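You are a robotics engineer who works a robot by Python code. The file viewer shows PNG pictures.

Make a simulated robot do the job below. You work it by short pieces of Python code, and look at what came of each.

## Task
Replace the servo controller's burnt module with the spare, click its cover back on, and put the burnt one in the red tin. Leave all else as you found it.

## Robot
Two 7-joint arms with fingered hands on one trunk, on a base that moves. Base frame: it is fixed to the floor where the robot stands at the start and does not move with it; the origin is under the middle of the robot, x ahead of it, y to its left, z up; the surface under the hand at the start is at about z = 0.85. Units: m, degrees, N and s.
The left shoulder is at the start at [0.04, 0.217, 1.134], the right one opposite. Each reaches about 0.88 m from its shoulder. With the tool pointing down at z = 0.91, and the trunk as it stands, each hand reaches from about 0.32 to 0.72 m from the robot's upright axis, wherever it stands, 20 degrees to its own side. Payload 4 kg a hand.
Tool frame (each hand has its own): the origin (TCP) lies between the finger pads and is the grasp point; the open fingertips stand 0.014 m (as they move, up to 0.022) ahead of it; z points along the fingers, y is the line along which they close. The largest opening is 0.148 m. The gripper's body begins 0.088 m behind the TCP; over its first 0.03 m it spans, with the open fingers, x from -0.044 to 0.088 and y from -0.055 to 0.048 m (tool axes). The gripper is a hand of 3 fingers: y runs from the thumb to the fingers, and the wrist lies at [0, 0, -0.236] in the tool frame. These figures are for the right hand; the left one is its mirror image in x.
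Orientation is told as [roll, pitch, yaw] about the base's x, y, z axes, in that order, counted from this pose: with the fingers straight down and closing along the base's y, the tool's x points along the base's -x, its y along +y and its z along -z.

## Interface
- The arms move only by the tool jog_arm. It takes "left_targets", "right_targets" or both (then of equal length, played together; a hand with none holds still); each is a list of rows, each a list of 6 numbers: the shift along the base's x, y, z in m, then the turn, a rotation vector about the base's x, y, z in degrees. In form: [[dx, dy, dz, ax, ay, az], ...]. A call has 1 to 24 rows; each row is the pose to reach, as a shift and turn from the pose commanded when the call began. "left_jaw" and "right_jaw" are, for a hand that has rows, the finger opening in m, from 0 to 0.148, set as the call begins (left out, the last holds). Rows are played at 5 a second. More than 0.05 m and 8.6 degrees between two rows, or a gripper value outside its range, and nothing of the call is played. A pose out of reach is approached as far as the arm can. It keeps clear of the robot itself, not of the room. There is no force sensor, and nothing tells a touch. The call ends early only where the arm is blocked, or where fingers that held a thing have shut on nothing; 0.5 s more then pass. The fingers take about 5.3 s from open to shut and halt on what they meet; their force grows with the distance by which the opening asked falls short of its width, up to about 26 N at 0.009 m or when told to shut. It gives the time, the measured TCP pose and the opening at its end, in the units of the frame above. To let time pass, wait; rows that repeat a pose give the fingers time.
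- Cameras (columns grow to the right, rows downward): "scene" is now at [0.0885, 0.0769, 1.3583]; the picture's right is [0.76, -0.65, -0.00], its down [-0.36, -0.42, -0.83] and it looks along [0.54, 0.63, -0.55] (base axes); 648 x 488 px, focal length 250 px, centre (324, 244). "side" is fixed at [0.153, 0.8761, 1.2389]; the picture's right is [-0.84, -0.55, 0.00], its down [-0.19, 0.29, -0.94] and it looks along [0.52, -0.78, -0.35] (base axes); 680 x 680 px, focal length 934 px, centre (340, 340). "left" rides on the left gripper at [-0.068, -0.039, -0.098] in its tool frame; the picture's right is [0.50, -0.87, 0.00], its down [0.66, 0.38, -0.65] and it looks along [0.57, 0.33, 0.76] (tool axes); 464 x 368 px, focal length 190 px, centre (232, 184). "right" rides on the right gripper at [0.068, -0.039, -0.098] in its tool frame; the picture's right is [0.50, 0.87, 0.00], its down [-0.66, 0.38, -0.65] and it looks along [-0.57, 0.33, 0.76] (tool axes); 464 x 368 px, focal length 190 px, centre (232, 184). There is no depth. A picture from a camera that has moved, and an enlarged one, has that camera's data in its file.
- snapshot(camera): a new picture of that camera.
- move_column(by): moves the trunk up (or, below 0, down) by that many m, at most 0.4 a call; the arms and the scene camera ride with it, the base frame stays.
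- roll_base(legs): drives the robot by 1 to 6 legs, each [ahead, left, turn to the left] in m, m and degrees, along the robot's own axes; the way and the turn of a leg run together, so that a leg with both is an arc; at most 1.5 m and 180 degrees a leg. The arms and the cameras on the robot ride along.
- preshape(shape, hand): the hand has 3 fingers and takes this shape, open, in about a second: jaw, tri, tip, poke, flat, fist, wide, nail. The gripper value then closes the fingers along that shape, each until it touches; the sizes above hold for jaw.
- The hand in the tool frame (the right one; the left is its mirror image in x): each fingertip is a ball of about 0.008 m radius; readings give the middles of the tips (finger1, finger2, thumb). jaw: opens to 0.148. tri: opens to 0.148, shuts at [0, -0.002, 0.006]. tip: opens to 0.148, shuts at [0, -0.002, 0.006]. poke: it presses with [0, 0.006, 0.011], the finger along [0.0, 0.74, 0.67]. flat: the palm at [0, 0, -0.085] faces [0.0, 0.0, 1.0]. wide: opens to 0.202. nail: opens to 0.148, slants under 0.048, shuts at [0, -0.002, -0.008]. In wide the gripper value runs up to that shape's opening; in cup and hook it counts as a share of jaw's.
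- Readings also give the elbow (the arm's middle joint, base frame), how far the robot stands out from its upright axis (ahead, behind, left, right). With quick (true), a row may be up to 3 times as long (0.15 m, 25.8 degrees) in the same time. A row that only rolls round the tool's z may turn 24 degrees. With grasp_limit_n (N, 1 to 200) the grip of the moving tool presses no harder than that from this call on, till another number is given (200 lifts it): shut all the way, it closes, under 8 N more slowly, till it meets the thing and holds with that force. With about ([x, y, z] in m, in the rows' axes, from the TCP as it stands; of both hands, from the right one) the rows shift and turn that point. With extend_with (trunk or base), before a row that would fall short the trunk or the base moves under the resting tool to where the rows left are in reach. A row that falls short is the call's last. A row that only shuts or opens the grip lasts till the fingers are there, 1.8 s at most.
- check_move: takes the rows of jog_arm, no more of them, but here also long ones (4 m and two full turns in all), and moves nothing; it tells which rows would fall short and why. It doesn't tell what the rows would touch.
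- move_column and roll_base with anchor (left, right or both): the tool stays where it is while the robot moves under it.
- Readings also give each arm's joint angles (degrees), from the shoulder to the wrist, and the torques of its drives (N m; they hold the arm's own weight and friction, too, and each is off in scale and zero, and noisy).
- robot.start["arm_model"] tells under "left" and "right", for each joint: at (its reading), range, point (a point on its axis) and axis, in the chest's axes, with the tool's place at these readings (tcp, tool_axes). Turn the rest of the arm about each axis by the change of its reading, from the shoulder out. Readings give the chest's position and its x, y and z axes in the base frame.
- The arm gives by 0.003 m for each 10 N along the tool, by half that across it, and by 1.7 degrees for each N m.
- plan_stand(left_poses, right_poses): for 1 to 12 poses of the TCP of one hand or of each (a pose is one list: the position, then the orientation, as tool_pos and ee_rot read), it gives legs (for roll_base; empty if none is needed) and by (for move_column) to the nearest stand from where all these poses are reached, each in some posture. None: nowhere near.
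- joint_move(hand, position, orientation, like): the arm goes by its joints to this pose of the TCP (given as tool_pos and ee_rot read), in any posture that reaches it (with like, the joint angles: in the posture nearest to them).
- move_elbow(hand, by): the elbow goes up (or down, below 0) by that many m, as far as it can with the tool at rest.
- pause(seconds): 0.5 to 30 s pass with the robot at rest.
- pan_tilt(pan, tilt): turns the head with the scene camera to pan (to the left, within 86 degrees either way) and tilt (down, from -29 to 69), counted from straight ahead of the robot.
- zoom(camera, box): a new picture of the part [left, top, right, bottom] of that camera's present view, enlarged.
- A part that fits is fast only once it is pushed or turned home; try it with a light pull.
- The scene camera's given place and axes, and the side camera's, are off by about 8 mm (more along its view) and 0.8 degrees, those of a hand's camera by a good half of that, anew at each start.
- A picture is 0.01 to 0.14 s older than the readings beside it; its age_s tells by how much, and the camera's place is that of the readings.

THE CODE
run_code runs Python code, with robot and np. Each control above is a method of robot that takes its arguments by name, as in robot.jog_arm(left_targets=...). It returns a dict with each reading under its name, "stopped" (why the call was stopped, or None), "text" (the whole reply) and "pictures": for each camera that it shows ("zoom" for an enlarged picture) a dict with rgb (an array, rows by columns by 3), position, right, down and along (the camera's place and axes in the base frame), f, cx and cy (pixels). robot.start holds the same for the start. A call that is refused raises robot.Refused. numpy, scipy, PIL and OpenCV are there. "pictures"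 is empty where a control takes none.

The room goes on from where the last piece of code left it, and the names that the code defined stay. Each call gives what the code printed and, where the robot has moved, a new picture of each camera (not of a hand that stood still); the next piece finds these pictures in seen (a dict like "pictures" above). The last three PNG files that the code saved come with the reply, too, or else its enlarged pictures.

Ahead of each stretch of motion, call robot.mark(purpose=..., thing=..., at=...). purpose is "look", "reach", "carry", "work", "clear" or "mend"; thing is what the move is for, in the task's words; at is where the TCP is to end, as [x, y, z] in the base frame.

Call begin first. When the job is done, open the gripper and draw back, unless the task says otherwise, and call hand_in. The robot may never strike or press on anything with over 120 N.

Request:
begin()

```text
The code runs in /workdir/runs/start0.
t: 0.0
left_tool_pos: [0.2913, 0.394, 1.002]
left_ee_rot: [-0.1, 0.1, 0.2]
left_finger_gap: 0.1479
left_shape: jaw
left_fingertips: [[-0.0715, 0.0424, 0.0059], [0.0701, 0.0406, 0.0062], [0.0002, -0.0818, 0.0058]]
left_joint angles: [-14.2, 98.7, 32.4, 132.9, -112.4, 119.8, -83.2]
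left_joint torques: [6.52, 12.86, 5.06, -2.04, 0.25, 0.04, 0.04]
left_elbow: [0.0811, 0.5777, 1.1931]
right_tool_pos: [0.4495, 0.0575, 1.0604]
right_ee_rot: [-0.1, 0.1, -0.1]
right_finger_gap: 0.1481
right_shape: jaw
right_fingertips: [[0.0702, 0.0409, 0.0057], [-0.0717, 0.041, 0.0064], [-0.0003, -0.0814, 0.0061]]
right_joint angles: [109.2, 4.7, -85.8, 86.3, -111.6, 119.1, 133.2]
right_joint torques: [16.17, 2.69, 6.04, -1.98, -0.19, 0.02, -0.11]
right_elbow: [0.387, -0.2169, 1.2585]
trunk travel left (down, up): [-0.305, 0.201]
robot x, y, heading: [0.0023, 0.0022, 0.0]
stands out: [0.532, 0.276, 0.651, 0.281]
chest position: [0.0046, 0.0028, 1.134]
chest axes: [[1.0, 0.0, -0.0036], [0.0, 1.0, -0.0021], [0.0036, 0.0021, 1.0]]
head pan, tilt: [49.3, 33.4]
at 0 s; pictures: scene, right, left, side
```

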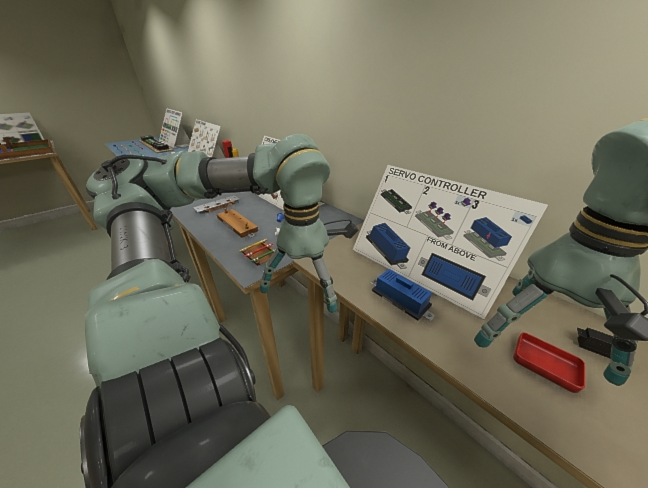

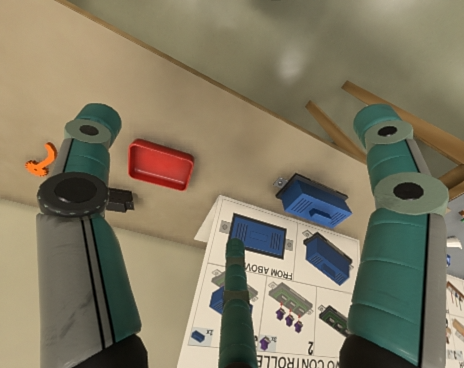

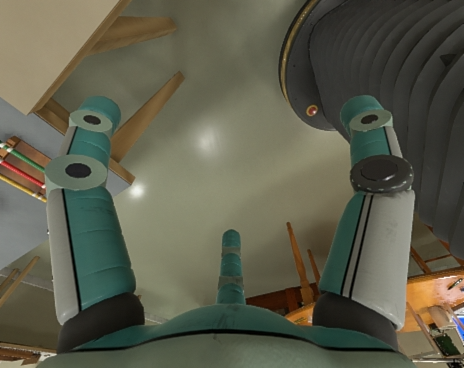

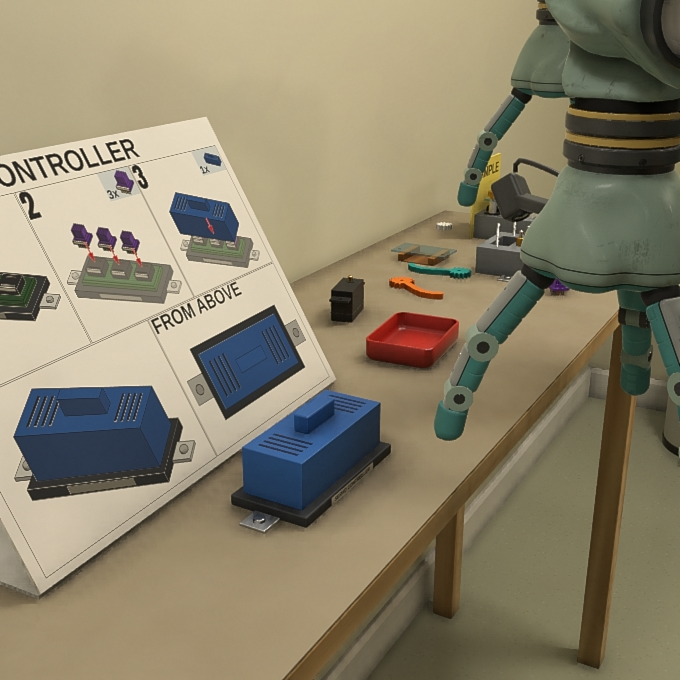

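```python
from PIL import Image
import json
print(robot.start.keys())
for k,p in robot.start['pictures'].items():
    print(k,{a:(b if a!='rgb' else b.shape) for a,b in p.items()})
print(robot.start['arm_model'])
def save(p,name,scale=1):
    im=Image.fromarray(np.asarray(p['rgb']).astype('uint8'))
    if scale!=1: im=im.resize((int(im.width*scale),int(im.height*scale)),Image.LANCZOS)
    im.save(name)
def zoom(cam,box,name=None):
    r=robot.zoom(camera=cam,box=box)
    p=r['pictures']['zoom']
    if name: save(p,name)
    return p
z1=zoom('scene',[340,150,560,330],'z1.png')
z2=zoom('side',[220,370,410,550],'z2.png')
z3=zoom('side',[380,170,620,380],'z3.png')
print({a:(b if a!='rgb' else b.shape) for a,b in z1.items()})
```

```text
dict_keys(['stopped', 'text', 't', 'left_tool_pos', 'left_ee_rot', 'left_finger_gap', 'left_shape', 'left_fingertips', 'left_joint angles', 'left_joint torques', 'left_elbow', 'right_tool_pos', 'right_ee_rot', 'right_finger_gap', 'right_shape', 'right_fingertips', 'right_joint angles', 'right_joint torques', 'right_elbow', 'trunk travel left (down, up)', 'robot x, y, heading', 'stands out', 'chest position', 'chest axes', 'head pan, tilt', 'pictures', 'arm_model'])
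scene {'position': array([0.0885, 0.0769, 1.3583]), 'right': array([ 0.7581, -0.6521, -0.0013]), 'down': array([-0.3623, -0.4195, -0.8323]), 'along': array([ 0.5422,  0.6315, -0.5543]), 'f': 250.5, 'cx': 324.0, 'cy': 244.0, 'age_s': 0.032, 'rgb': (488, 648, 3)}
right {'position': array([0.3807, 0.018 , 1.1593]), 'right': array([-0.4982,  0.8671,  0.0011]), 'down': array([0.6574, 0.377 , 0.6525]), 'along': array([ 0.5653,  0.3258, -0.7578]), 'f': 189.8, 'cx': 232.0, 'cy': 184.0, 'age_s': 0.017, 'rgb': (368, 464, 3)}
left {'position': array([0.3613, 0.3553, 1.1   ]), 'right': array([-4.995e-01, -8.663e-01,  5.000e-04]), 'down': array([-0.6547,  0.3779,  0.6546]), 'along': array([-0.5672,  0.3267, -0.756 ]), 'f': 189.8, 'cx': 232.0, 'cy': 184.0, 'age_s': 0.041, 'rgb': (368, 464, 3)}
side {'position': array([0.153 , 0.8761, 1.2389]), 'right': array([-0.8357, -0.5492,  0.    ]), 'down': array([-0.1895,  0.2884, -0.9386]), 'along': array([ 0.5155, -0.7844, -0.3451]), 'f': 934.1, 'cx': 340.0, 'cy': 340.0, 'age_s': 0.115, 'rgb': (680, 680, 3)}
{'left': {'at': [-14.24, 98.69, 32.37, 132.91, -112.45, 119.83, -83.18], 'range': [[-66.0, 170.0], [-23.0, 147.0], [-147.0, 147.0], [2.0, 144.0], [-164.0, 164.0], [-164.0, 164.0], [-172.0, 172.0]], 'point': [[0.0359, 0.144, 0.0013], [0.0359, 0.2141, 0.0014], [0.0399, 0.3224, 0.0177], [0.0778, 0.5726, 0.065], [0.1575, 0.5276, 0.0857], [0.2839, 0.3892, 0.1092], [0.2842, 0.3894, 0.0542]], 'axis': [[0.0, -1.0, -0.0021], [0.9702, 0.0005, -0.2425], [-0.0366, -0.9882, -0.1487], [0.317, 0.1296, -0.9395], [-0.6692, 0.7326, -0.1247], [0.0984, 0.8584, 0.5035], [-0.0063, -0.0031, 1.0]], 'slides': [False, False, False, False, False, False, False], 'tcp': [0.2853, 0.3899, -0.1265], 'tool_axes': [[-1.0, -0.0015, -0.0063], [-0.0015, 1.0, 0.0031], [0.0063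, 0.0031, -1.0]]}, 'right': {'at': [109.16, 4.67, -85.8, 86.32, -111.6, 119.06, 133.23], 'range': [[-66.0, 170.0], [-23.0, 147.0], [-147.0, 147.0], [2.0, 144.0], [-164.0, 164.0], [-164.0, 164.0], [-172.0, 172.0]], 'point': [[0.0359, -0.1488, 0.0006], [0.0359, -0.219, 0.0005], [0.139, -0.228, 0.0367], [0.3809, -0.2191, 0.1241], [0.419, -0.1358, 0.1444], [0.4403, 0.0505, 0.1669], [0.4406, 0.0508, 0.1119]], 'axis': [[0.0, -1.0, -0.0021], [0.3315, 0.002, -0.9434], [0.9403, -0.0822, 0.3302], [-0.3363, -0.075, 0.9388], [0.1126, 0.9865, 0.1191], [-0.5893, 0.6346, -0.5], [0.0046, 0.0046, -1.0]], 'slides': [False, False, False, False, False, False, False], 'tcp': [0.4414, 0.0516, -0.0688], 'tool_axes': [[-1.0, 0.0023, -0.0046], [0.0023, 1.0, 0.0046], [0.0046, 0.0046, -1.0]]}}
{'position': array([0.0885, 0.0769, 1.3583]), 'right': array([ 0.7581, -0.6521, -0.0013]), 'down': array([-0.3623, -0.4195, -0.8323]), 'along': array([ 0.5422,  0.6315, -0.5543]), 'f': 679.1, 'cx': -17.6, 'cy': 254.8, 'age_s': 0.032, 'rgb': (488, 648, 3)}
at 0 s; pictures: z1.png, z2.png, z3.png
```

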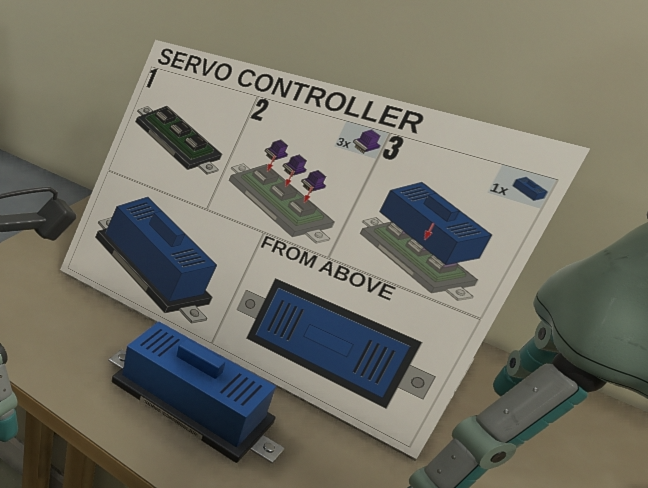

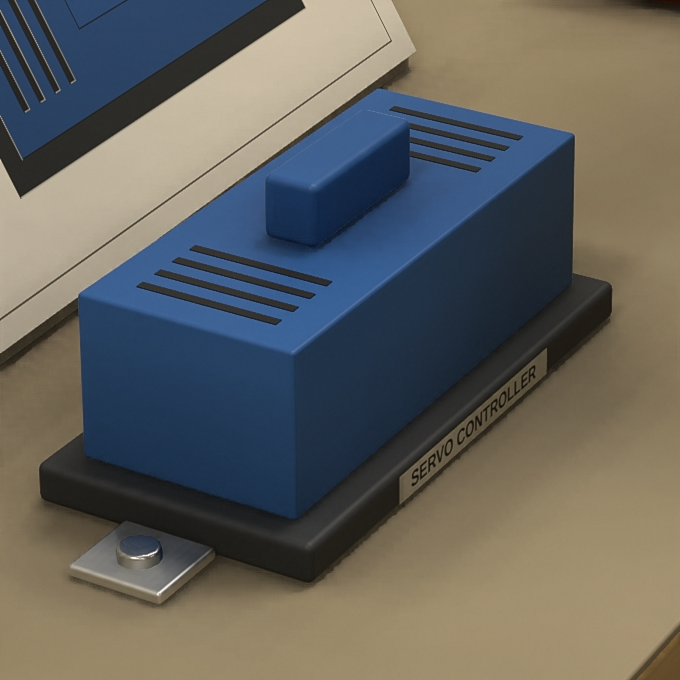

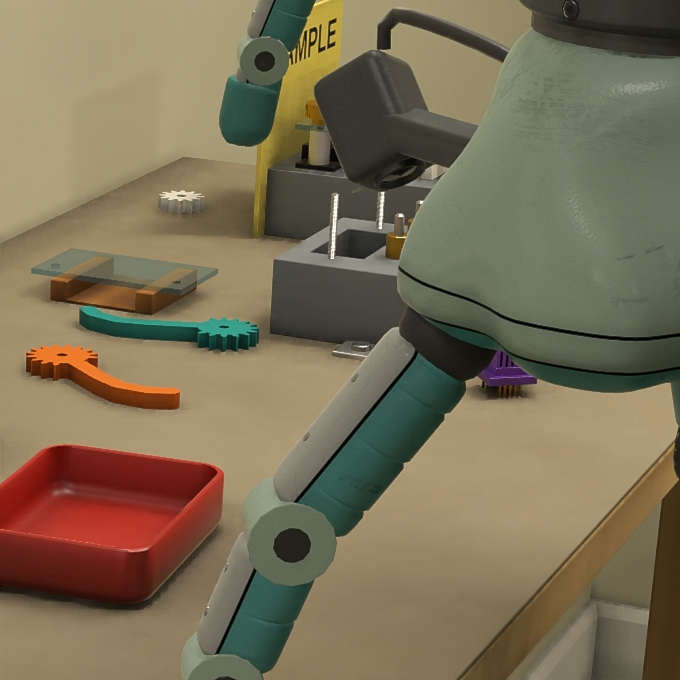

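```python
def ray(p,u,v):
    d=p['along']+p['right']*(u-p['cx'])/p['f']+p['down']*(v-p['cy'])/p['f']
    return np.array(p['position']),d/np.linalg.norm(d)
def onz(p,u,v,z):
    o,d=ray(p,u,v); return o+d*(z-o[2])/d[2]
def proj(p,X):
    d=np.asarray(X)-p['position']; w=d@p['along']
    return np.stack([p['cx']+p['f']*(d@p['right'])/w,p['cy']+p['f']*(d@p['down'])/w],-1)
def tri(*obs):
    A=np.zeros((3,3));b=np.zeros(3)
    for p,u,v in obs:
        o,d=ray(p,u,v);M=np.eye(3)-np.outer(d,d);A+=M;b+=M@o
    X=np.linalg.solve(A,b)
    return X,[np.linalg.norm(np.cross(X-ray(p,u,v)[0],ray(p,u,v)[1])) for p,u,v in obs]
np.set_printoptions(precision=4,suppress=True)
S0=robot.start['pictures']
print('spare',onz(z3,502,395,0.85))
print('tin',onz(S0['side'],413,350,0.85))
print('ctrl',onz(z2,310,582,0.85),onz(z2,610,318,0.85),onz(z2,41,497,0.85))
print(tri((z1,240,414),(z2,574,133)),tri((z1,127,348),(z2,296,353)),tri((z1,159,322),(z2,79,293)),tri((z1,276,385),(z2,380,89)))
robot.mark(purpose='look',thing='spare module',at=robot.start['right_tool_pos'])
r=robot.pan_tilt(pan=-12,tilt=42)
print(r['text'])
```

```text
spare [ 0.5824 -0.3274  0.85  ]
tin [ 0.6438 -0.0265  0.85  ]
ctrl [0.5227 0.361  0.85  ] [0.5316 0.2169 0.85  ] [0.595 0.365 0.85 ]
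(array([0.5272, 0.2456, 0.9143]), [np.float64(0.0016232961634662566), np.float64(0.0016232961634665252)]) (array([0.5229, 0.3669, 0.9106]), [np.float64(0.0023612525252136073), np.float64(0.002361252525213716)]) (array([0.5785, 0.3706, 0.9111]), [np.float64(0.002626232089677628), np.float64(0.002626232089677321)]) (array([0.5847, 0.2441, 0.9123]), [np.float64(0.0023434216964373544), np.float64(0.002343421696437251)])
t: 1.7
left_tool_pos: [0.291, 0.3944, 1.0018]
left_ee_rot: [-0.1, 0.1, 0.2]
left_finger_gap: 0.1479
left_shape: jaw
left_fingertips: [[-0.0715, 0.0424, 0.0059], [0.0701, 0.0406, 0.0062], [0.0002, -0.0818, 0.0058]]
left_joint angles: [-14.1, 98.5, 32.2, 132.9, -112.6, 120.0, -83.4]
left_joint torques: [6.24, 12.98, 5.1, -1.9, 0.25, 0.04, 0.06]
left_elbow: [0.0829, 0.5735, 1.1959]
right_tool_pos: [0.4495, 0.0572, 1.0601]
right_ee_rot: [-0.1, 0.2, -0.1]
right_finger_gap: 0.1481
right_shape: jaw
right_fingertips: [[0.0702, 0.0409, 0.0057], [-0.0717, 0.041, 0.0064], [-0.0003, -0.0814, 0.0061]]
right_joint angles: [109.2, 4.7, -85.9, 86.3, -111.6, 119.1, 133.2]
right_joint torques: [16.28, 2.56, 6.31, -1.95, -0.14, 0.02, -0.11]
right_elbow: [0.387, -0.2169, 1.2585]
trunk travel left (down, up): [-0.305, 0.201]
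robot x, y, heading: [0.0023, 0.0022, 0.0]
stands out: [0.532, 0.276, 0.651, 0.281]
chest position: [0.0046, 0.0028, 1.134]
chest axes: [[1.0, 0.0, -0.0036], [0.0, 1.0, -0.0021], [0.0036, 0.0021, 1.0]]
head pan, tilt: [-12.0, 42.0]
at 2 s; pictures: scene, side
```

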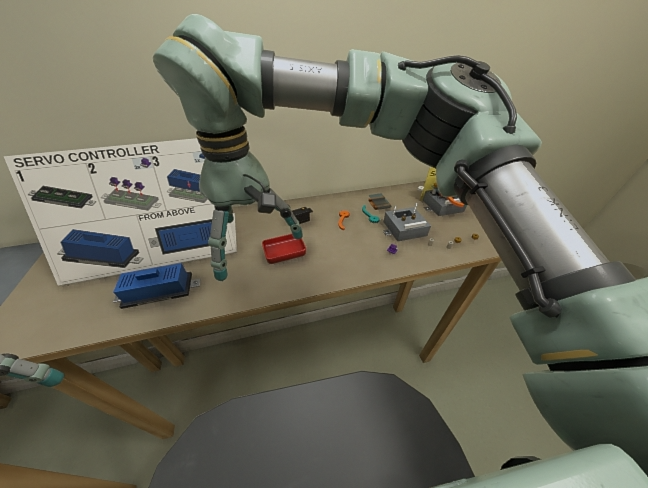

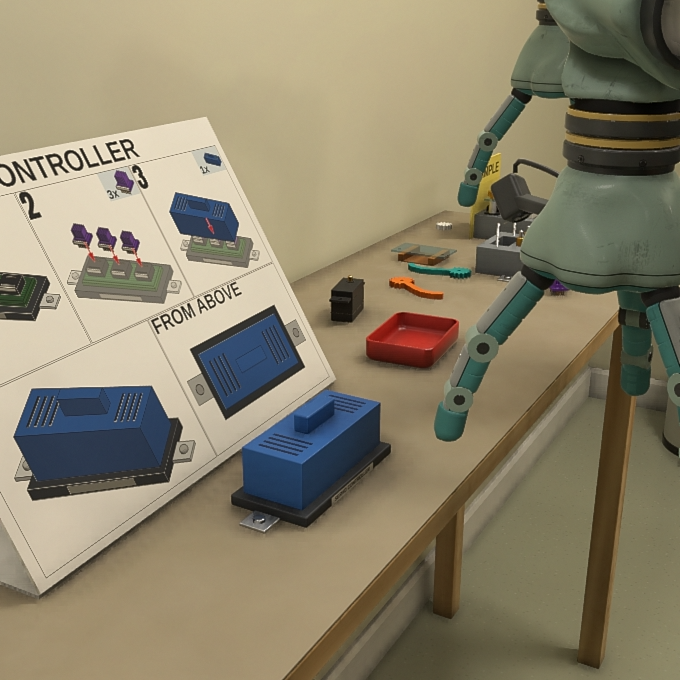

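```python
S1=dict(seen)
a1=zoom('scene',[366,228,420,269],'a1.png')
a2=zoom('scene',[100,245,208,326],'a2.png')
a3=zoom('side',[50,160,190,320],'a3.png')
```

```text
at 2 s; pictures: a1.png, a2.png, a3.png
```

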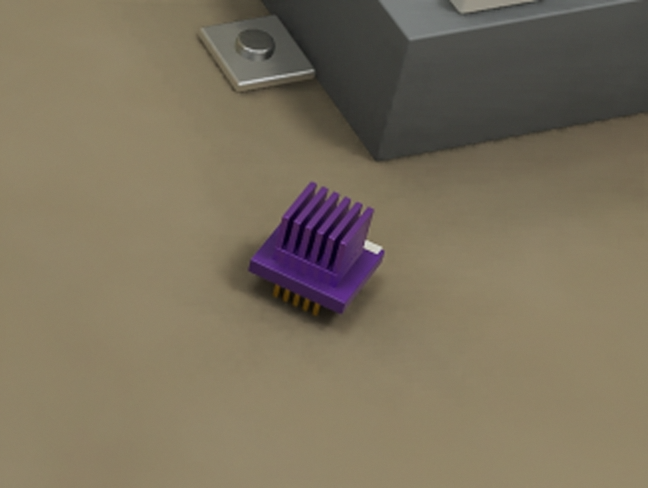

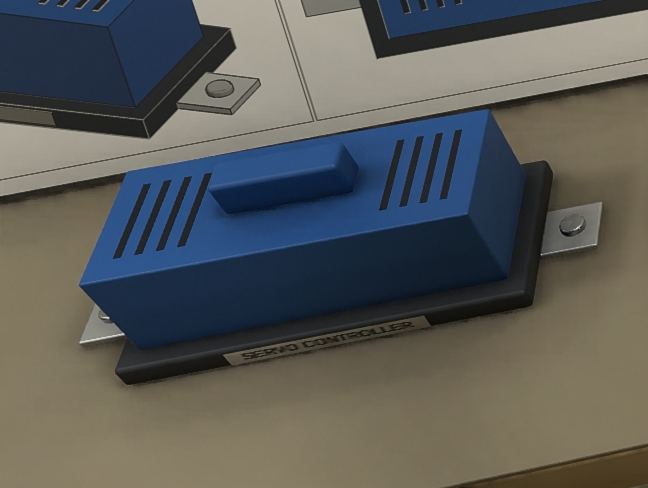

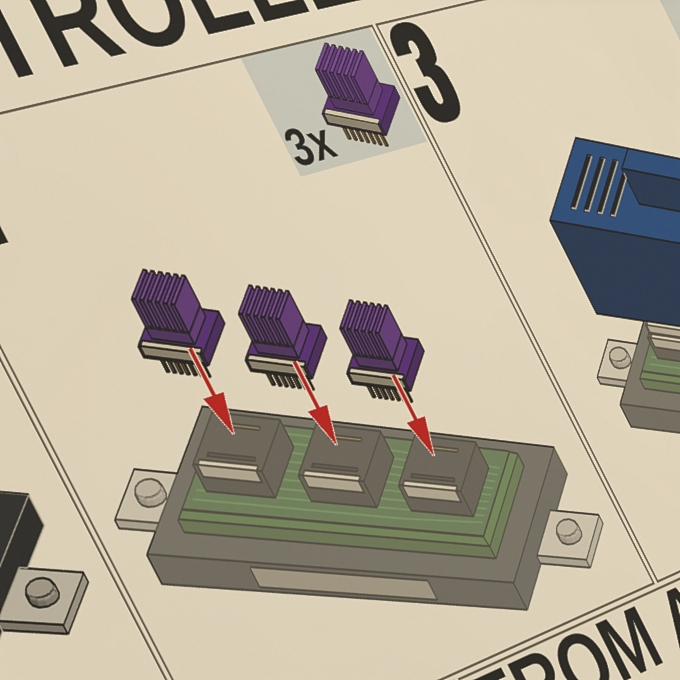

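```python
a4=zoom('scene',[330,160,510,295],'a4.png')
a5=zoom('side',[530,260,590,320],'a5.png')
a6=zoom('scene',[230,195,338,276],'a6.png')
```

```text
at 2 s; pictures: a4.png, a5.png, a6.png
```

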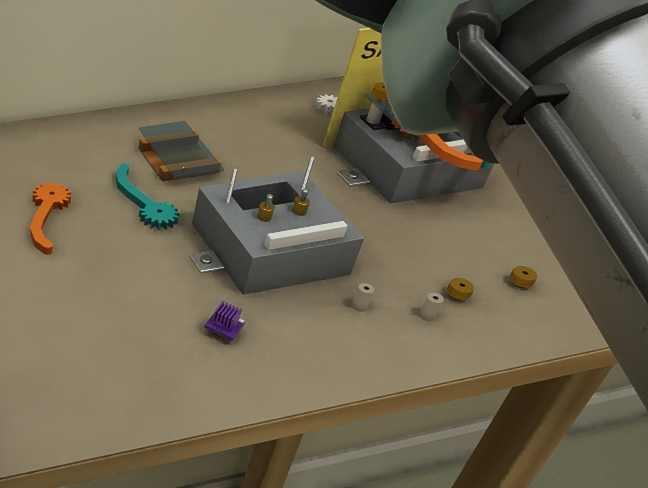

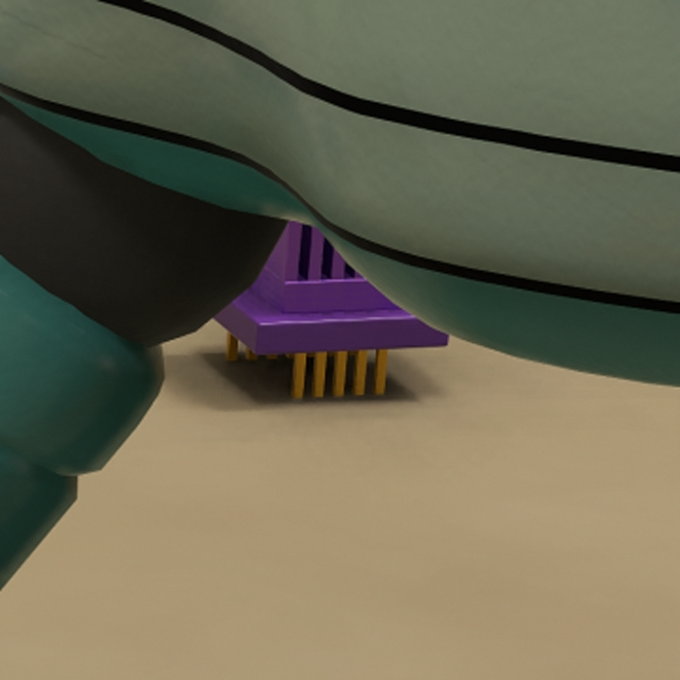

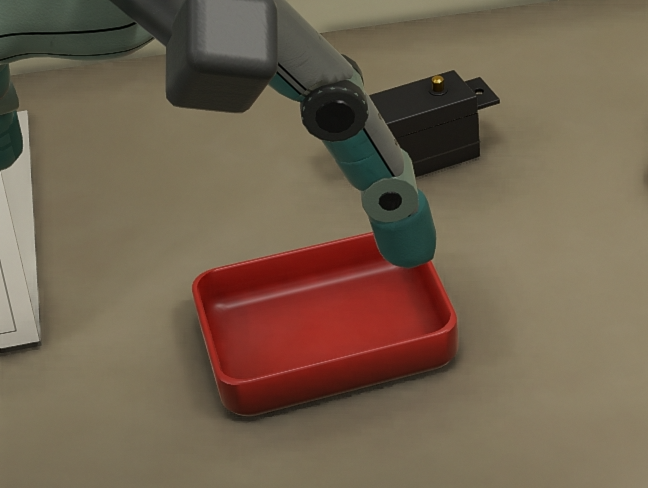

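```python
b1=zoom('right',[268,162,362,237],'b1.png')
b2=zoom('right',[115,125,209,200],'b2.png')
b3=zoom('scene',[95,150,167,212],'b3.png')
print({a:(b if a!='rgb' else b.shape) for a,b in a1.items()})
print({a:(b if a!='rgb' else b.shape) for a,b in b1.items()})
```

```text
{'position': array([ 0.1143, -0.0163,  1.3443]), 'right': array([-0.2087, -0.978 ,  0.0028]), 'down': array([-0.6567,  0.138 , -0.7415]), 'along': array([ 0.7247, -0.1566, -0.671 ]), 'f': 2981.3, 'cx': -497.3, 'cy': 190.4, 'age_s': 0.016, 'rgb': (488, 648, 3)}
{'position': array([0.3808, 0.0178, 1.1592]), 'right': array([-0.4981,  0.8671,  0.0006]), 'down': array([0.6581, 0.3776, 0.6514]), 'along': array([ 0.5646,  0.3249, -0.7587]), 'f': 931.1, 'cx': -175.3, 'cy': 107.9, 'age_s': 0.035, 'rgb': (368, 464, 3)}
at 2 s; pictures: b1.png, b2.png, b3.png
```

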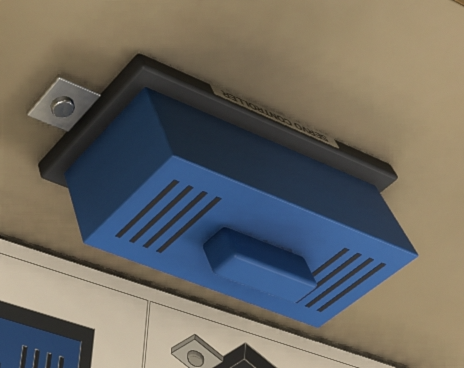

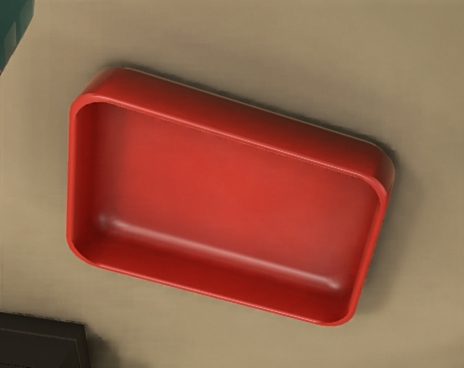

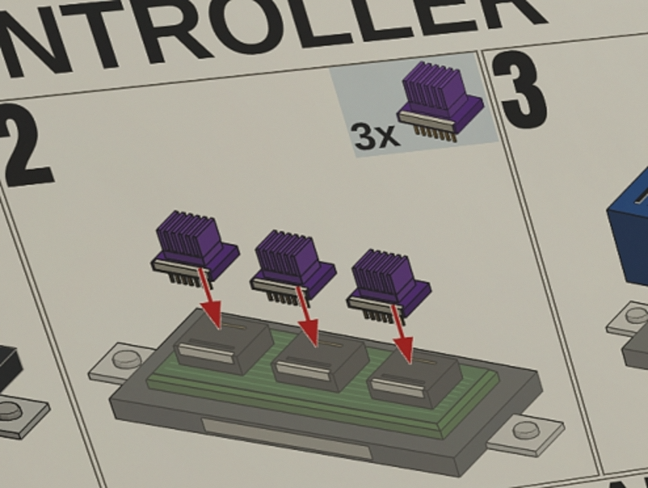

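```python
from scipy.spatial.transform import Rotation as Rot
from scipy.optimize import least_squares
from PIL import ImageDraw
obsC={'FL':[(z1,127,348),(z2,296,353),(a2,80,285),(b1,418,256)],
'FR':[(z1,240,414),(z2,574,133),(a2,468,214),(b1,174,155)],
'BL':[(z1,159,322),(z2,79,293),(a2,128,171),(b1,320,327)],
'BR':[(z1,276,385),(z2,380,89),(a2,489,109),(b1,85,242)]}
for k,o in obsC.items():
    X,e=tri(*o);print(k,X,np.array(e))
print('screwR',tri((z1,269,446),(a2,572,222),(b1,61,108)))
print('baseFR bottom',tri((z2,611,318),(a2,532,306),(b1,139,54)))
print('baseFL bottom',tri((z2,310,583),(a2,127,385),(b1,391,163)))
print('spare pin',tri((a1,276,297),(a5,298,397)),tri((a1,315,315),(a5,380,394)))
R0=np.diag([-1.,1,-1])
def Rtool(e): return Rot.from_euler('xyz',e,degrees=True).as_matrix()@R0
def tips(r,h): 
    return np.array(r[h+'_tool_pos'])+np.array(r[h+'_fingertips'])@Rtool(r[h+'_ee_rot']).T
def overlay(p,pts,name,scale=1,lines=None,rad=3,col='red'):
    im=Image.fromarray(np.asarray(p['rgb']).astype('uint8'))
    if scale!=1: im=im.resize((int(im.width*scale),int(im.height*scale)),Image.LANCZOS)
    d=ImageDraw.Draw(im)
    for X in pts:
        u,v=proj(p,X)*scale; d.ellipse([u-rad,v-rad,u+rad,v+rad],outline=col)
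    for A,B in (lines or []):
        d.line([tuple(proj(p,A)*scale),tuple(proj(p,B)*scale)],fill='yellow')
    im.save(name)
T=np.vstack([tips(r,'left'),tips(r,'right')])
print(T)
c1=zoom('side',[400,170,680,450]);overlay(c1,T,'c1.png')
c2=zoom('scene',[190,195,330,300]);overlay(c2,T,'c2.png')
c3=zoom('scene',[0,335,108,416]);overlay(c3,T,'c3.png')
r_start=r
```

```text
FL [0.521  0.3634 0.9114] [0.0041 0.0041 0.0121 0.0104]
FR [0.5275 0.2391 0.9122] [0.0074 0.0027 0.015  0.0093]
BL [0.5755 0.3674 0.9116] [0.0047 0.0041 0.013  0.0118]
BR [0.5823 0.2408 0.9121] [0.0051 0.0034 0.0137 0.0115]
screwR (array([0.539 , 0.209 , 0.8891]), [np.float64(0.009108688348088824), np.float64(0.012028014228383715), np.float64(0.0034985078608452866)])
baseFR bottom (array([0.5205, 0.2296, 0.8612]), [np.float64(0.003883720185283918), np.float64(0.012311200138552292), np.float64(0.011708945482956808)])
baseFL bottom (array([0.5126, 0.3692, 0.8608]), [np.float64(0.004425414620485025), np.float64(0.011865546623973594), np.float64(0.011566318198834325)])
spare pin (array([ 0.5722, -0.3017,  0.8554]), [np.float64(0.0028470016512722493), np.float64(0.0028470016512721547)]) (array([ 0.5644, -0.3081,  0.8555]), [np.float64(0.002760544591511279), np.float64(0.0027605445915110547)])
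[[ 0.3623  0.437   0.9957]
 [ 0.2207  0.4347  0.9957]
 [ 0.2911  0.3126  0.9961]
 [ 0.3794  0.0982  1.0546]
 [ 0.5212  0.0981  1.0534]
 [ 0.4496 -0.0242  1.0541]]
at 2 s; pictures: c1.png, c2.png, c3.png
```

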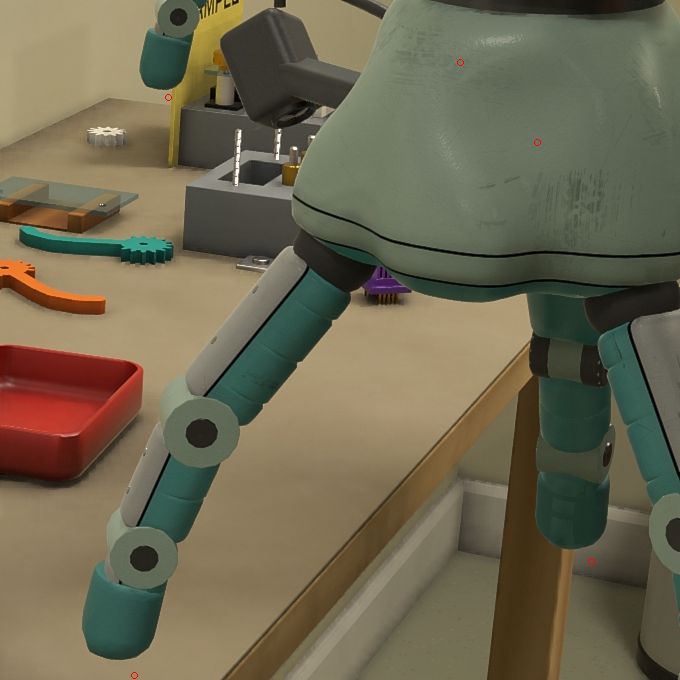

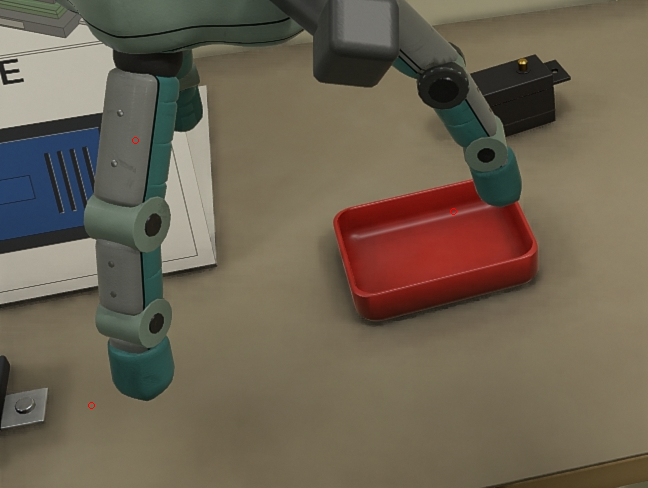

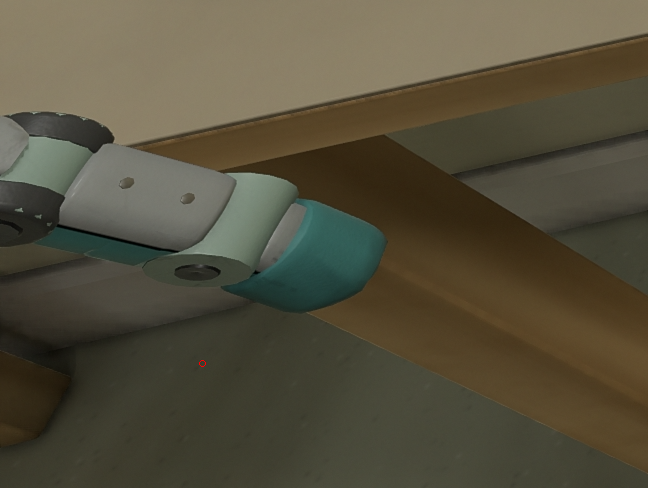

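```python
d1=zoom('side',[310,230,490,410],'d1.png')
d2=zoom('right',[10,125,150,236],'d2.png')
d3=zoom('right',[170,180,370,339],'d3.png')
```

```text
at 2 s; pictures: d1.png, d2.png, d3.png
```

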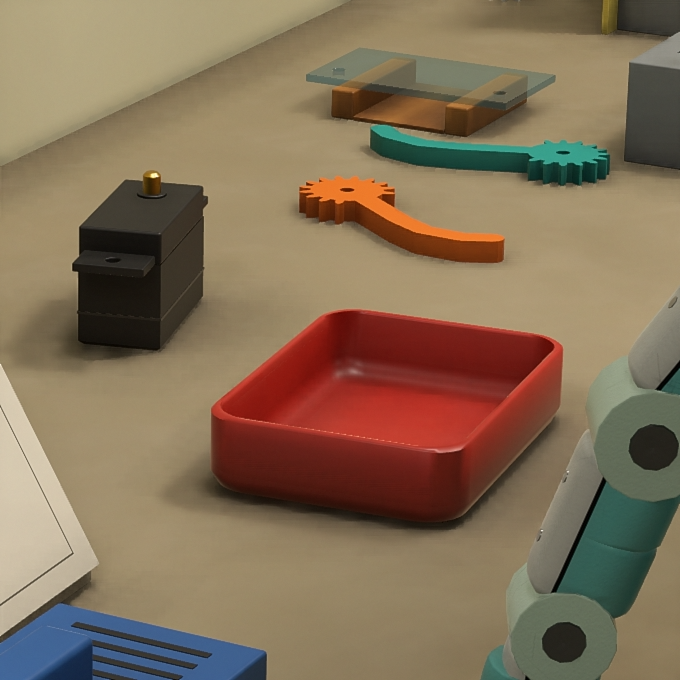

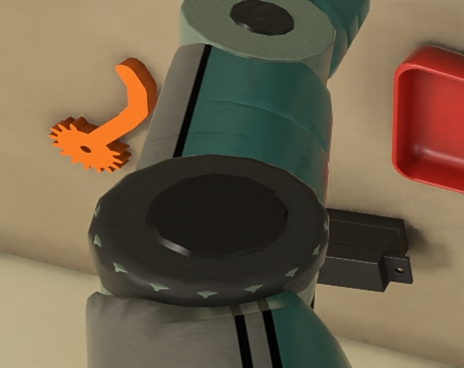

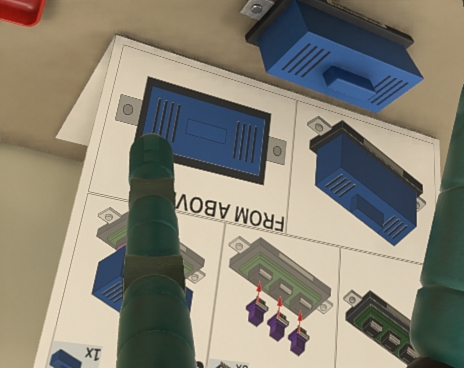

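```python
d4=zoom('scene',[0,135,245,320],'d4.png')
d5=zoom('side',[0,250,360,610],'d5.png')
save(S0['right'],'d6.png',2)
```

```text
at 2 s; pictures: d4.png, d5.png, d6.png
```

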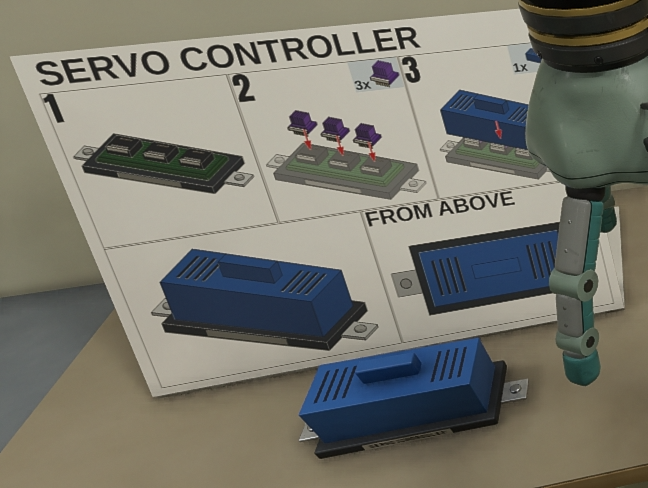

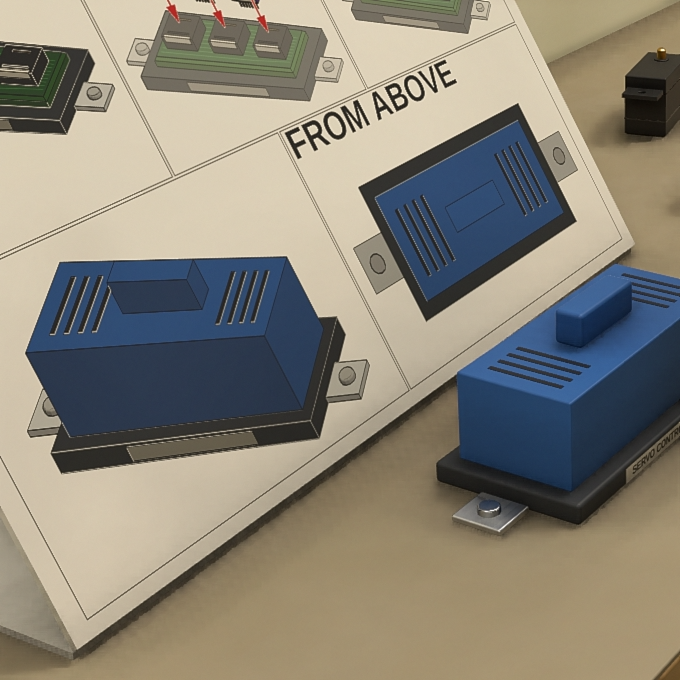

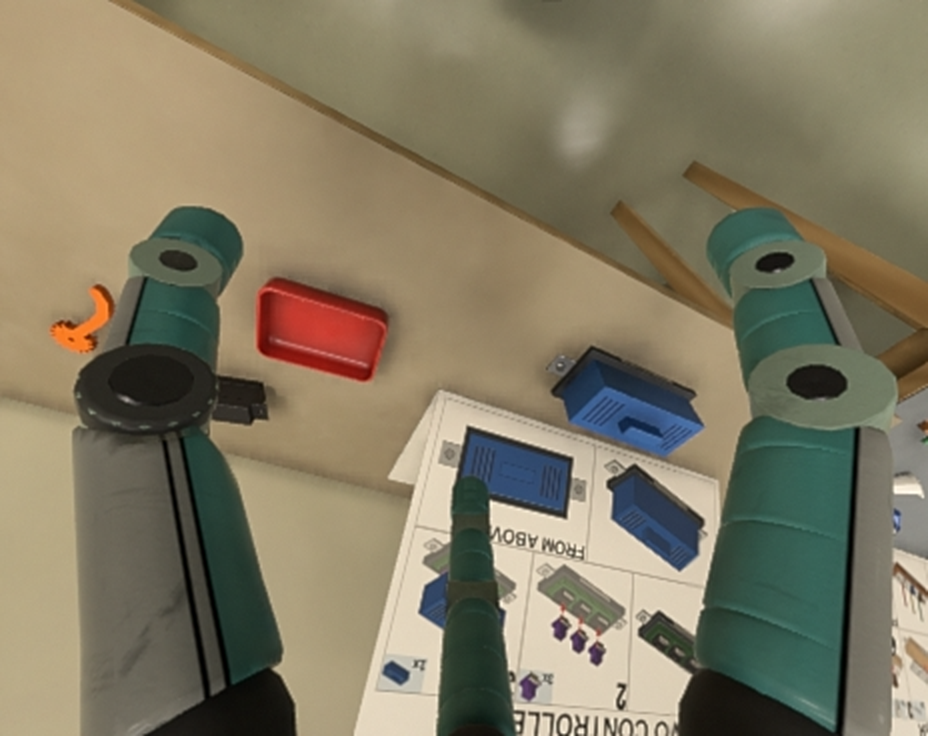

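```python
def tag(cam,*ps):
    for p in ps: p['cam']=cam
tag('scene',z1,a1,a2,a4,a6,b3,c2,c3,d4,S0['scene'],S1['scene'])
tag('side',z2,z3,a3,a5,c1,d1,d5,S0['side'],S1['side'])
tag('right',b1,b2,d2,d3,S0['right']); tag('left',S0['left'])
def zoom(cam,box,name=None):
    p=robot.zoom(camera=cam,box=[int(round(x)) for x in box])['pictures']['zoom']; p['cam']=cam
    if name: save(p,name)
    return p
OBS=dict(obsC)
OBS.update({
'screwR':[(z1,269,446),(a2,572,222),(b1,61,108)],
'P_BR':[(z1,415,458),(d5,634,245),(d1,98,566),(d3,115,34),(c2,217,265),(a6,41,342)],
'P_BL':[(z1,61,270),(d5,77,650),(d4,153,396)],
'P_TL':[(z1,155,40),(d4,10,56)],
'P_TR':[(z1,590,149),(S0['side'],207,117)],
'fa_l':[(z1,250,303),(d5,377,264),(d3,277,151),(d4,406,283)],
'fa_r':[(z1,417,381),(d5,559,156),(d3,128,109)],
's2':[(d5,328,66),(d4,420,188),(d3,239,244),(z1,319,235)],
's1':[(d5,94,93),(d4,239,177),(d3,353,299),(z1,210,167)],
'og':[(d1,347,189),(d2,86,150),(a4,52,192)],
'tg':[(d1,563,152),(a4,159,211)],
'shaft':[(d1,152,174),(a6,438,78)],
'shole':[(d1,113,260),(d2,400,270)],
'wg':[(z3,181,195),(a4,327,99)],
'gscrew':[(z3,361,345),(a1,255,41)],
'rod':[(z3,334,194),(a4,234,170)],
'pin1':[(a1,276,297),(a5,298,397)],'pin5':[(a1,315,315),(a5,380,394)],
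})
T0=np.vstack([tips(robot.start,'left'),tips(robot.start,'right')])
KNOWN=[(c1,119,626,T[0],.0015),(c1,571,520,T[2],.0015),(c1,164,70,T[4],.0015),
(c2,143,376,T[3],.0015),(c2,499,186,T[5],.0015),(c2,183,113,T[4],.0015),(c3,345,255,T[0],.0015),
(S0['right'],97.5,121,T0[5],.002),(S0['right'],374,122,T0[3],.002),(S0['right'],235.5,246,T0[4],.002),
(S0['left'],101,113,T0[2],.002),(S0['left'],360,113,T0[0],.002),(S0['left'],231,237,T0[1],.002),
(S0['scene'],483,340,T0[3],.002),(S0['scene'],615,376,T0[5],.002),(S0['scene'],333,307,T0[2],.002),(S0['scene'],265,289,T0[1],.002)]
for p,u,v,X,s in KNOWN: print(p['cam'],(u,v),proj(p,X))
```

```text
side (119, 626) [134.3031 675.0713]
side (571, 520) [591.8779 561.7529]
side (164, 70) [168.1545  97.7706]
scene (143, 376) [ 91.3283 405.7737]
scene (499, 186) [453.6399 211.5436]
scene (183, 113) [135.0636 140.044 ]
scene (345, 255) [-231.8408  148.6539]
right (97.5, 121) [103.745  113.5482]
right (374, 122) [359.5544 113.7644]
right (235.5, 246) [231.5298 239.0876]
left (101, 113) [363.8788 113.9432]
left (360, 113) [102.7216 114.4753]
left (231, 237) [233.5751 239.1719]
scene (483, 340) [476.5401 345.9363]
scene (615, 376) [607.2845 380.9652]
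scene (333, 307) [324.4572 314.3963]
scene (265, 289) [257.6017 296.1081]
at 2 s; pictures: none, as the robot has not moved
```

```python
KNOWN[6]=(c3,345,255,T[2],.0015)
KNOWN[10]=(S0['left'],101,113,T0[0],.002);KNOWN[11]=(S0['left'],360,113,T0[2],.002)
CAMS=['scene','side','right','left']
CAL={c:np.zeros(6) for c in CAMS}
def corr(p,cal=None):
    c=(cal or CAL)[p['cam']]
    B=np.stack([p['right'],p['down'],p['along']],1)
    U,_,Vt=np.linalg.svd(B);B=U@Vt
    B2=B@Rot.from_rotvec(c[3:]).as_matrix()
    q=dict(p);q['position']=p['position']+B@c[:3];q['right'],q['down'],q['along']=B2.T
    return q
def BA(OBS,KNOWN,verbose=True):
    names=list(OBS)
    x0=np.concatenate([CAL[c] for c in CAMS]+[tri(*[(corr(p),u,v) for p,u,v in OBS[n]])[0] for n in names])
    def res(x,detail=False):
        cal={c:x[6*i:6*i+6] for i,c in enumerate(CAMS)};P=x[24:].reshape(-1,3);out=[];det=[]
        cache={}
        def cp(p):
            if id(p) not in cache: cache[id(p)]=corr(p,cal)
            return cache[id(p)]
        for c in CAMS:
            k=1 if c in('scene','side') else .6
            out+=list(cal[c]/(k*np.array([.008,.008,.014,.014,.014,.014])))
        for n,X in zip(names,P):
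            es=[]
            for p,u,v in OBS[n]:
                q=cp(p);w=(X-q['position'])@q['along']/q['f']
                e=(proj(q,X)-[u,v])*w;out+=list(e/np.hypot(.0004,w*0.8));es.append(np.linalg.norm(e)*1000)
            det.append((n,X,np.round(es,1)))
        for p,u,v,X,s in KNOWN:
            q=cp(p);w=(X-q['position'])@q['along']/q['f']
            e=(proj(q,X)-[u,v])*w;out+=list(e/s);det.append((p['cam'],X,np.round(e*1000,1)))
        return det if detail else np.array(out)
    s=least_squares(res,x0,loss='soft_l1',f_scale=2,x_scale=0.01)
    for i,c in enumerate(CAMS): CAL[c]=s.x[6*i:6*i+6].copy()
    if verbose:
        for c in CAMS: print(c,CAL[c][:3]*1000,np.degrees(CAL[c][3:]))
        for d in res(s.x,True): print(*d)
    return dict(zip(names,s.x[24:].reshape(-1,3)))
PT=BA(OBS,KNOWN)
```

```text
scene [-10.6272   5.3711  -8.0666] [-0.509  -0.6825 -0.7461]
side [ 4.8282  8.2966 -9.3025] [-0.2471 -0.2776  0.1775]
right [-2.2101 -6.3415  3.1061] [-0.3413  0.1448 -0.292 ]
left [ 1.5947  1.0827 -1.1083] [-0.0685  0.0657 -0.0555]
FL [0.5138 0.3767 0.9015] [2.6 0.3 0.4 0.9]
FR [0.5226 0.2488 0.9014] [4.8 0.1 0.6 0.2]
BL [0.5686 0.3807 0.902 ] [1.4 0.1 0.1 0.3]
BR [0.5773 0.252  0.9017] [0.8 0.3 0.2 0.2]
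screwR [0.5533 0.2315 0.8545] [0.4 0.4 0.2]
P_BR [0.6436 0.1372 0.8549] [1.  0.5 0.3 1.  0.8 0.2]
P_BL [0.6027 0.555  0.8569] [1.1 0.1 0.6]
P_TL [0.7515 0.5694 1.1169] [0.4 0.2]
P_TR [0.7908 0.1502 1.1161] [0.2 0.2]
fa_l [0.6563 0.3308 0.9118] [0.1 0.3 0.4 0.4]
fa_r [0.6718 0.1676 0.9115] [0.5 0.1 0.2]
s2 [0.7049 0.3028 0.9904] [1.  5.1 1.3 1. ]
s1 [0.7044 0.4387 1.0151] [0.1 0.8 0.6 1.3]
og [ 0.7605 -0.2024  0.8588] [0.2 0.2 0.5]
tg [ 0.7162 -0.2903  0.8582] [0.  0.1]
shaft [ 0.7577 -0.0662  0.899 ] [0.2 0.3]
shole [ 0.7427 -0.0201  0.8838] [0.1 0.3]
wg [ 0.8657 -0.5292  0.86  ] [0.6 1.5]
gscrew [ 0.6494 -0.3093  0.8545] [0.1 0.1]
rod [ 0.6784 -0.3325  0.923 ] [0.3 0.7]
pin1 [ 0.5655 -0.2825  0.8487] [0.2 0.2]
pin5 [ 0.5579 -0.2892  0.8487] [0.1 0. ]
side [0.3623 0.437  0.9957] [ 0.5 -0.1]
side [0.2911 0.3126 0.9961] [ 1.  -0.9]
side [0.5212 0.0981 1.0534] [-0.5 -0.6]
scene [0.3794 0.0982 1.0546] [ 2.3 -2.6]
scene [ 0.4496 -0.0242  1.0541] [-0.2 -0. ]
scene [0.5212 0.0981 1.0534] [ 1.1 -0. ]
scene [0.2911 0.3126 0.9961] [-2.6  2.2]
right [ 0.4496 -0.0239  1.0544] [3.1 0.1]
right [0.3794 0.0985 1.0548] [-3.5  0.5]
right [0.5213 0.0984 1.0538] [-2.4 -0.6]
left [0.3626 0.4366 0.9959] [-0.1 -0.1]
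left [0.2914 0.3122 0.9963] [-0.3 -0.2]
left [0.221  0.4343 0.9959] [0.7 0.5]
scene [0.3794 0.0985 1.0548] [ 0.1 -0.1]
scene [ 0.4496 -0.0239  1.0544] [-3.2 -0.4]
scene [0.2914 0.3122 0.9963] [-1.4  2. ]
scene [0.221  0.4343 0.9959] [3.2 0.9]
at 2 s; pictures: none, as the robot has not moved
```

```python
def ctri(*obs):
    X,e=tri(*[(corr(p),u,v) for p,u,v in obs]);return X,np.round(np.array(e)*1000,1)
def cz(p,u,v,z): return onz(corr(p),u,v,z)
print('handle FL',ctri((z2,316,188),(a2,209,188),(b1,317,286)))
print('handle FR',ctri((z2,410,120),(a2,345,169),(b1,232,253)))
print('handle BR',ctri((z2,365,109),(a2,341,142),(b1,214,272)))
print('handle BL',ctri((z2,266,178),(b1,297,304)))
print('handle foot',cz(z2,316,247,.9017),cz(z2,266,235,.9017),cz(z2,410,178,.9017))
print('spare pcb top near-left',ctri((a1,250,260),(a5,257,322)),'bottom',ctri((a1,249,270),(a5,256,354)))
print('spare pcb near-right bottom',ctri((a1,342,313),(a5,448,345)))
for nm,uv in dict(NL=(250,260),NR=(345,303),FR=(385,249)).items(): print(nm,cz(a1,*uv,.8585))
for z in (.872,.874,.876):
    print(z,[cz(a1,*uv,z) for uv in [(282,218),(346,245),(375,208),(312,181)]])
print('tin rim',[cz(d1,*uv,.874) for uv in [(205,412),(465,455),(570,338),(335,307)]])
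print('tin rim',[cz(b2,*uv,.874) for uv in [(72,88),(392,182),(348,332),(65,257)]])
print('table edge',cz(S1['scene'],60,352,.85),cz(S1['scene'],300,299,.85),cz(S1['scene'],495,257,.85),cz(S1['scene'],0,310,.85))
print(robot.plan_stand(left_poses=[[.546,.315,.915,0,0,-86],[.546,.315,1.0,0,0,-86]],right_poses=[[.546,.35,.89,0,0,94],[.546,.28,.89,0,0,94],[.57,-.295,.875,0,0,-40],[.63,0,.9,0,0,40]])['text'])
```

```text
handle FL (array([0.5381, 0.335 , 0.9174]), array([0.6, 0.1, 0.5]))
handle FR (array([0.5415, 0.291 , 0.916 ]), array([0.4, 1.2, 0.9]))
handle BR (array([0.5531, 0.2937, 0.9174]), array([0.3, 0.4, 0.3]))
handle BL (array([0.5502, 0.3371, 0.9175]), array([0.5, 0.5]))
handle foot [0.5388 0.3337 0.9017] [0.5518 0.3349 0.9017] [0.5414 0.2919 0.9017]
spare pcb top near-left (array([ 0.5685, -0.2751,  0.8594]), array([0.2, 0.2])) bottom (array([ 0.5688, -0.2758,  0.8554]), array([0., 0.]))
spare pcb near-right bottom (array([ 0.5511, -0.2917,  0.8554]), array([0.1, 0.1]))
NL [ 0.5691 -0.2756  0.8585]
NR [ 0.5513 -0.2919  0.8585]
FR [ 0.5666 -0.3084  0.8585]
0.872 [array([ 0.5682, -0.2806,  0.872 ]), array([ 0.5568, -0.2917,  0.872 ]), array([ 0.5674, -0.3033,  0.872 ]), array([ 0.5789, -0.2924,  0.872 ])]
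0.874 [array([ 0.5662, -0.2794,  0.874 ]), array([ 0.5549, -0.2904,  0.874 ]), array([ 0.5654, -0.302 ,  0.874 ]), array([ 0.5769, -0.2912,  0.874 ])]
0.876 [array([ 0.5643, -0.2783,  0.876 ]), array([ 0.553 , -0.2892,  0.876 ]), array([ 0.5635, -0.3007,  0.876 ]), array([ 0.5749, -0.29  ,  0.876 ])]
tin rim [array([0.657 , 0.0606, 0.874 ]), array([0.5764, 0.0503, 0.874 ]), array([ 0.5969, -0.0566,  0.874 ]), array([ 0.6733, -0.0432,  0.874 ])]
tin rim [array([ 0.5965, -0.054 ,  0.874 ]), array([0.5779, 0.0531, 0.874 ]), array([0.6563, 0.0666, 0.874 ]), array([ 0.6736, -0.0421,  0.874 ])]
table edge [0.4226 0.465  0.85  ] [ 0.4575 -0.0168  0.85  ] [ 0.4938 -0.5653  0.85  ] [0.5556 0.6512 0.85  ]
legs: [[0.225, 0.15, 0.0]]
by: 0.0
at 2 s; pictures: scene, side
```

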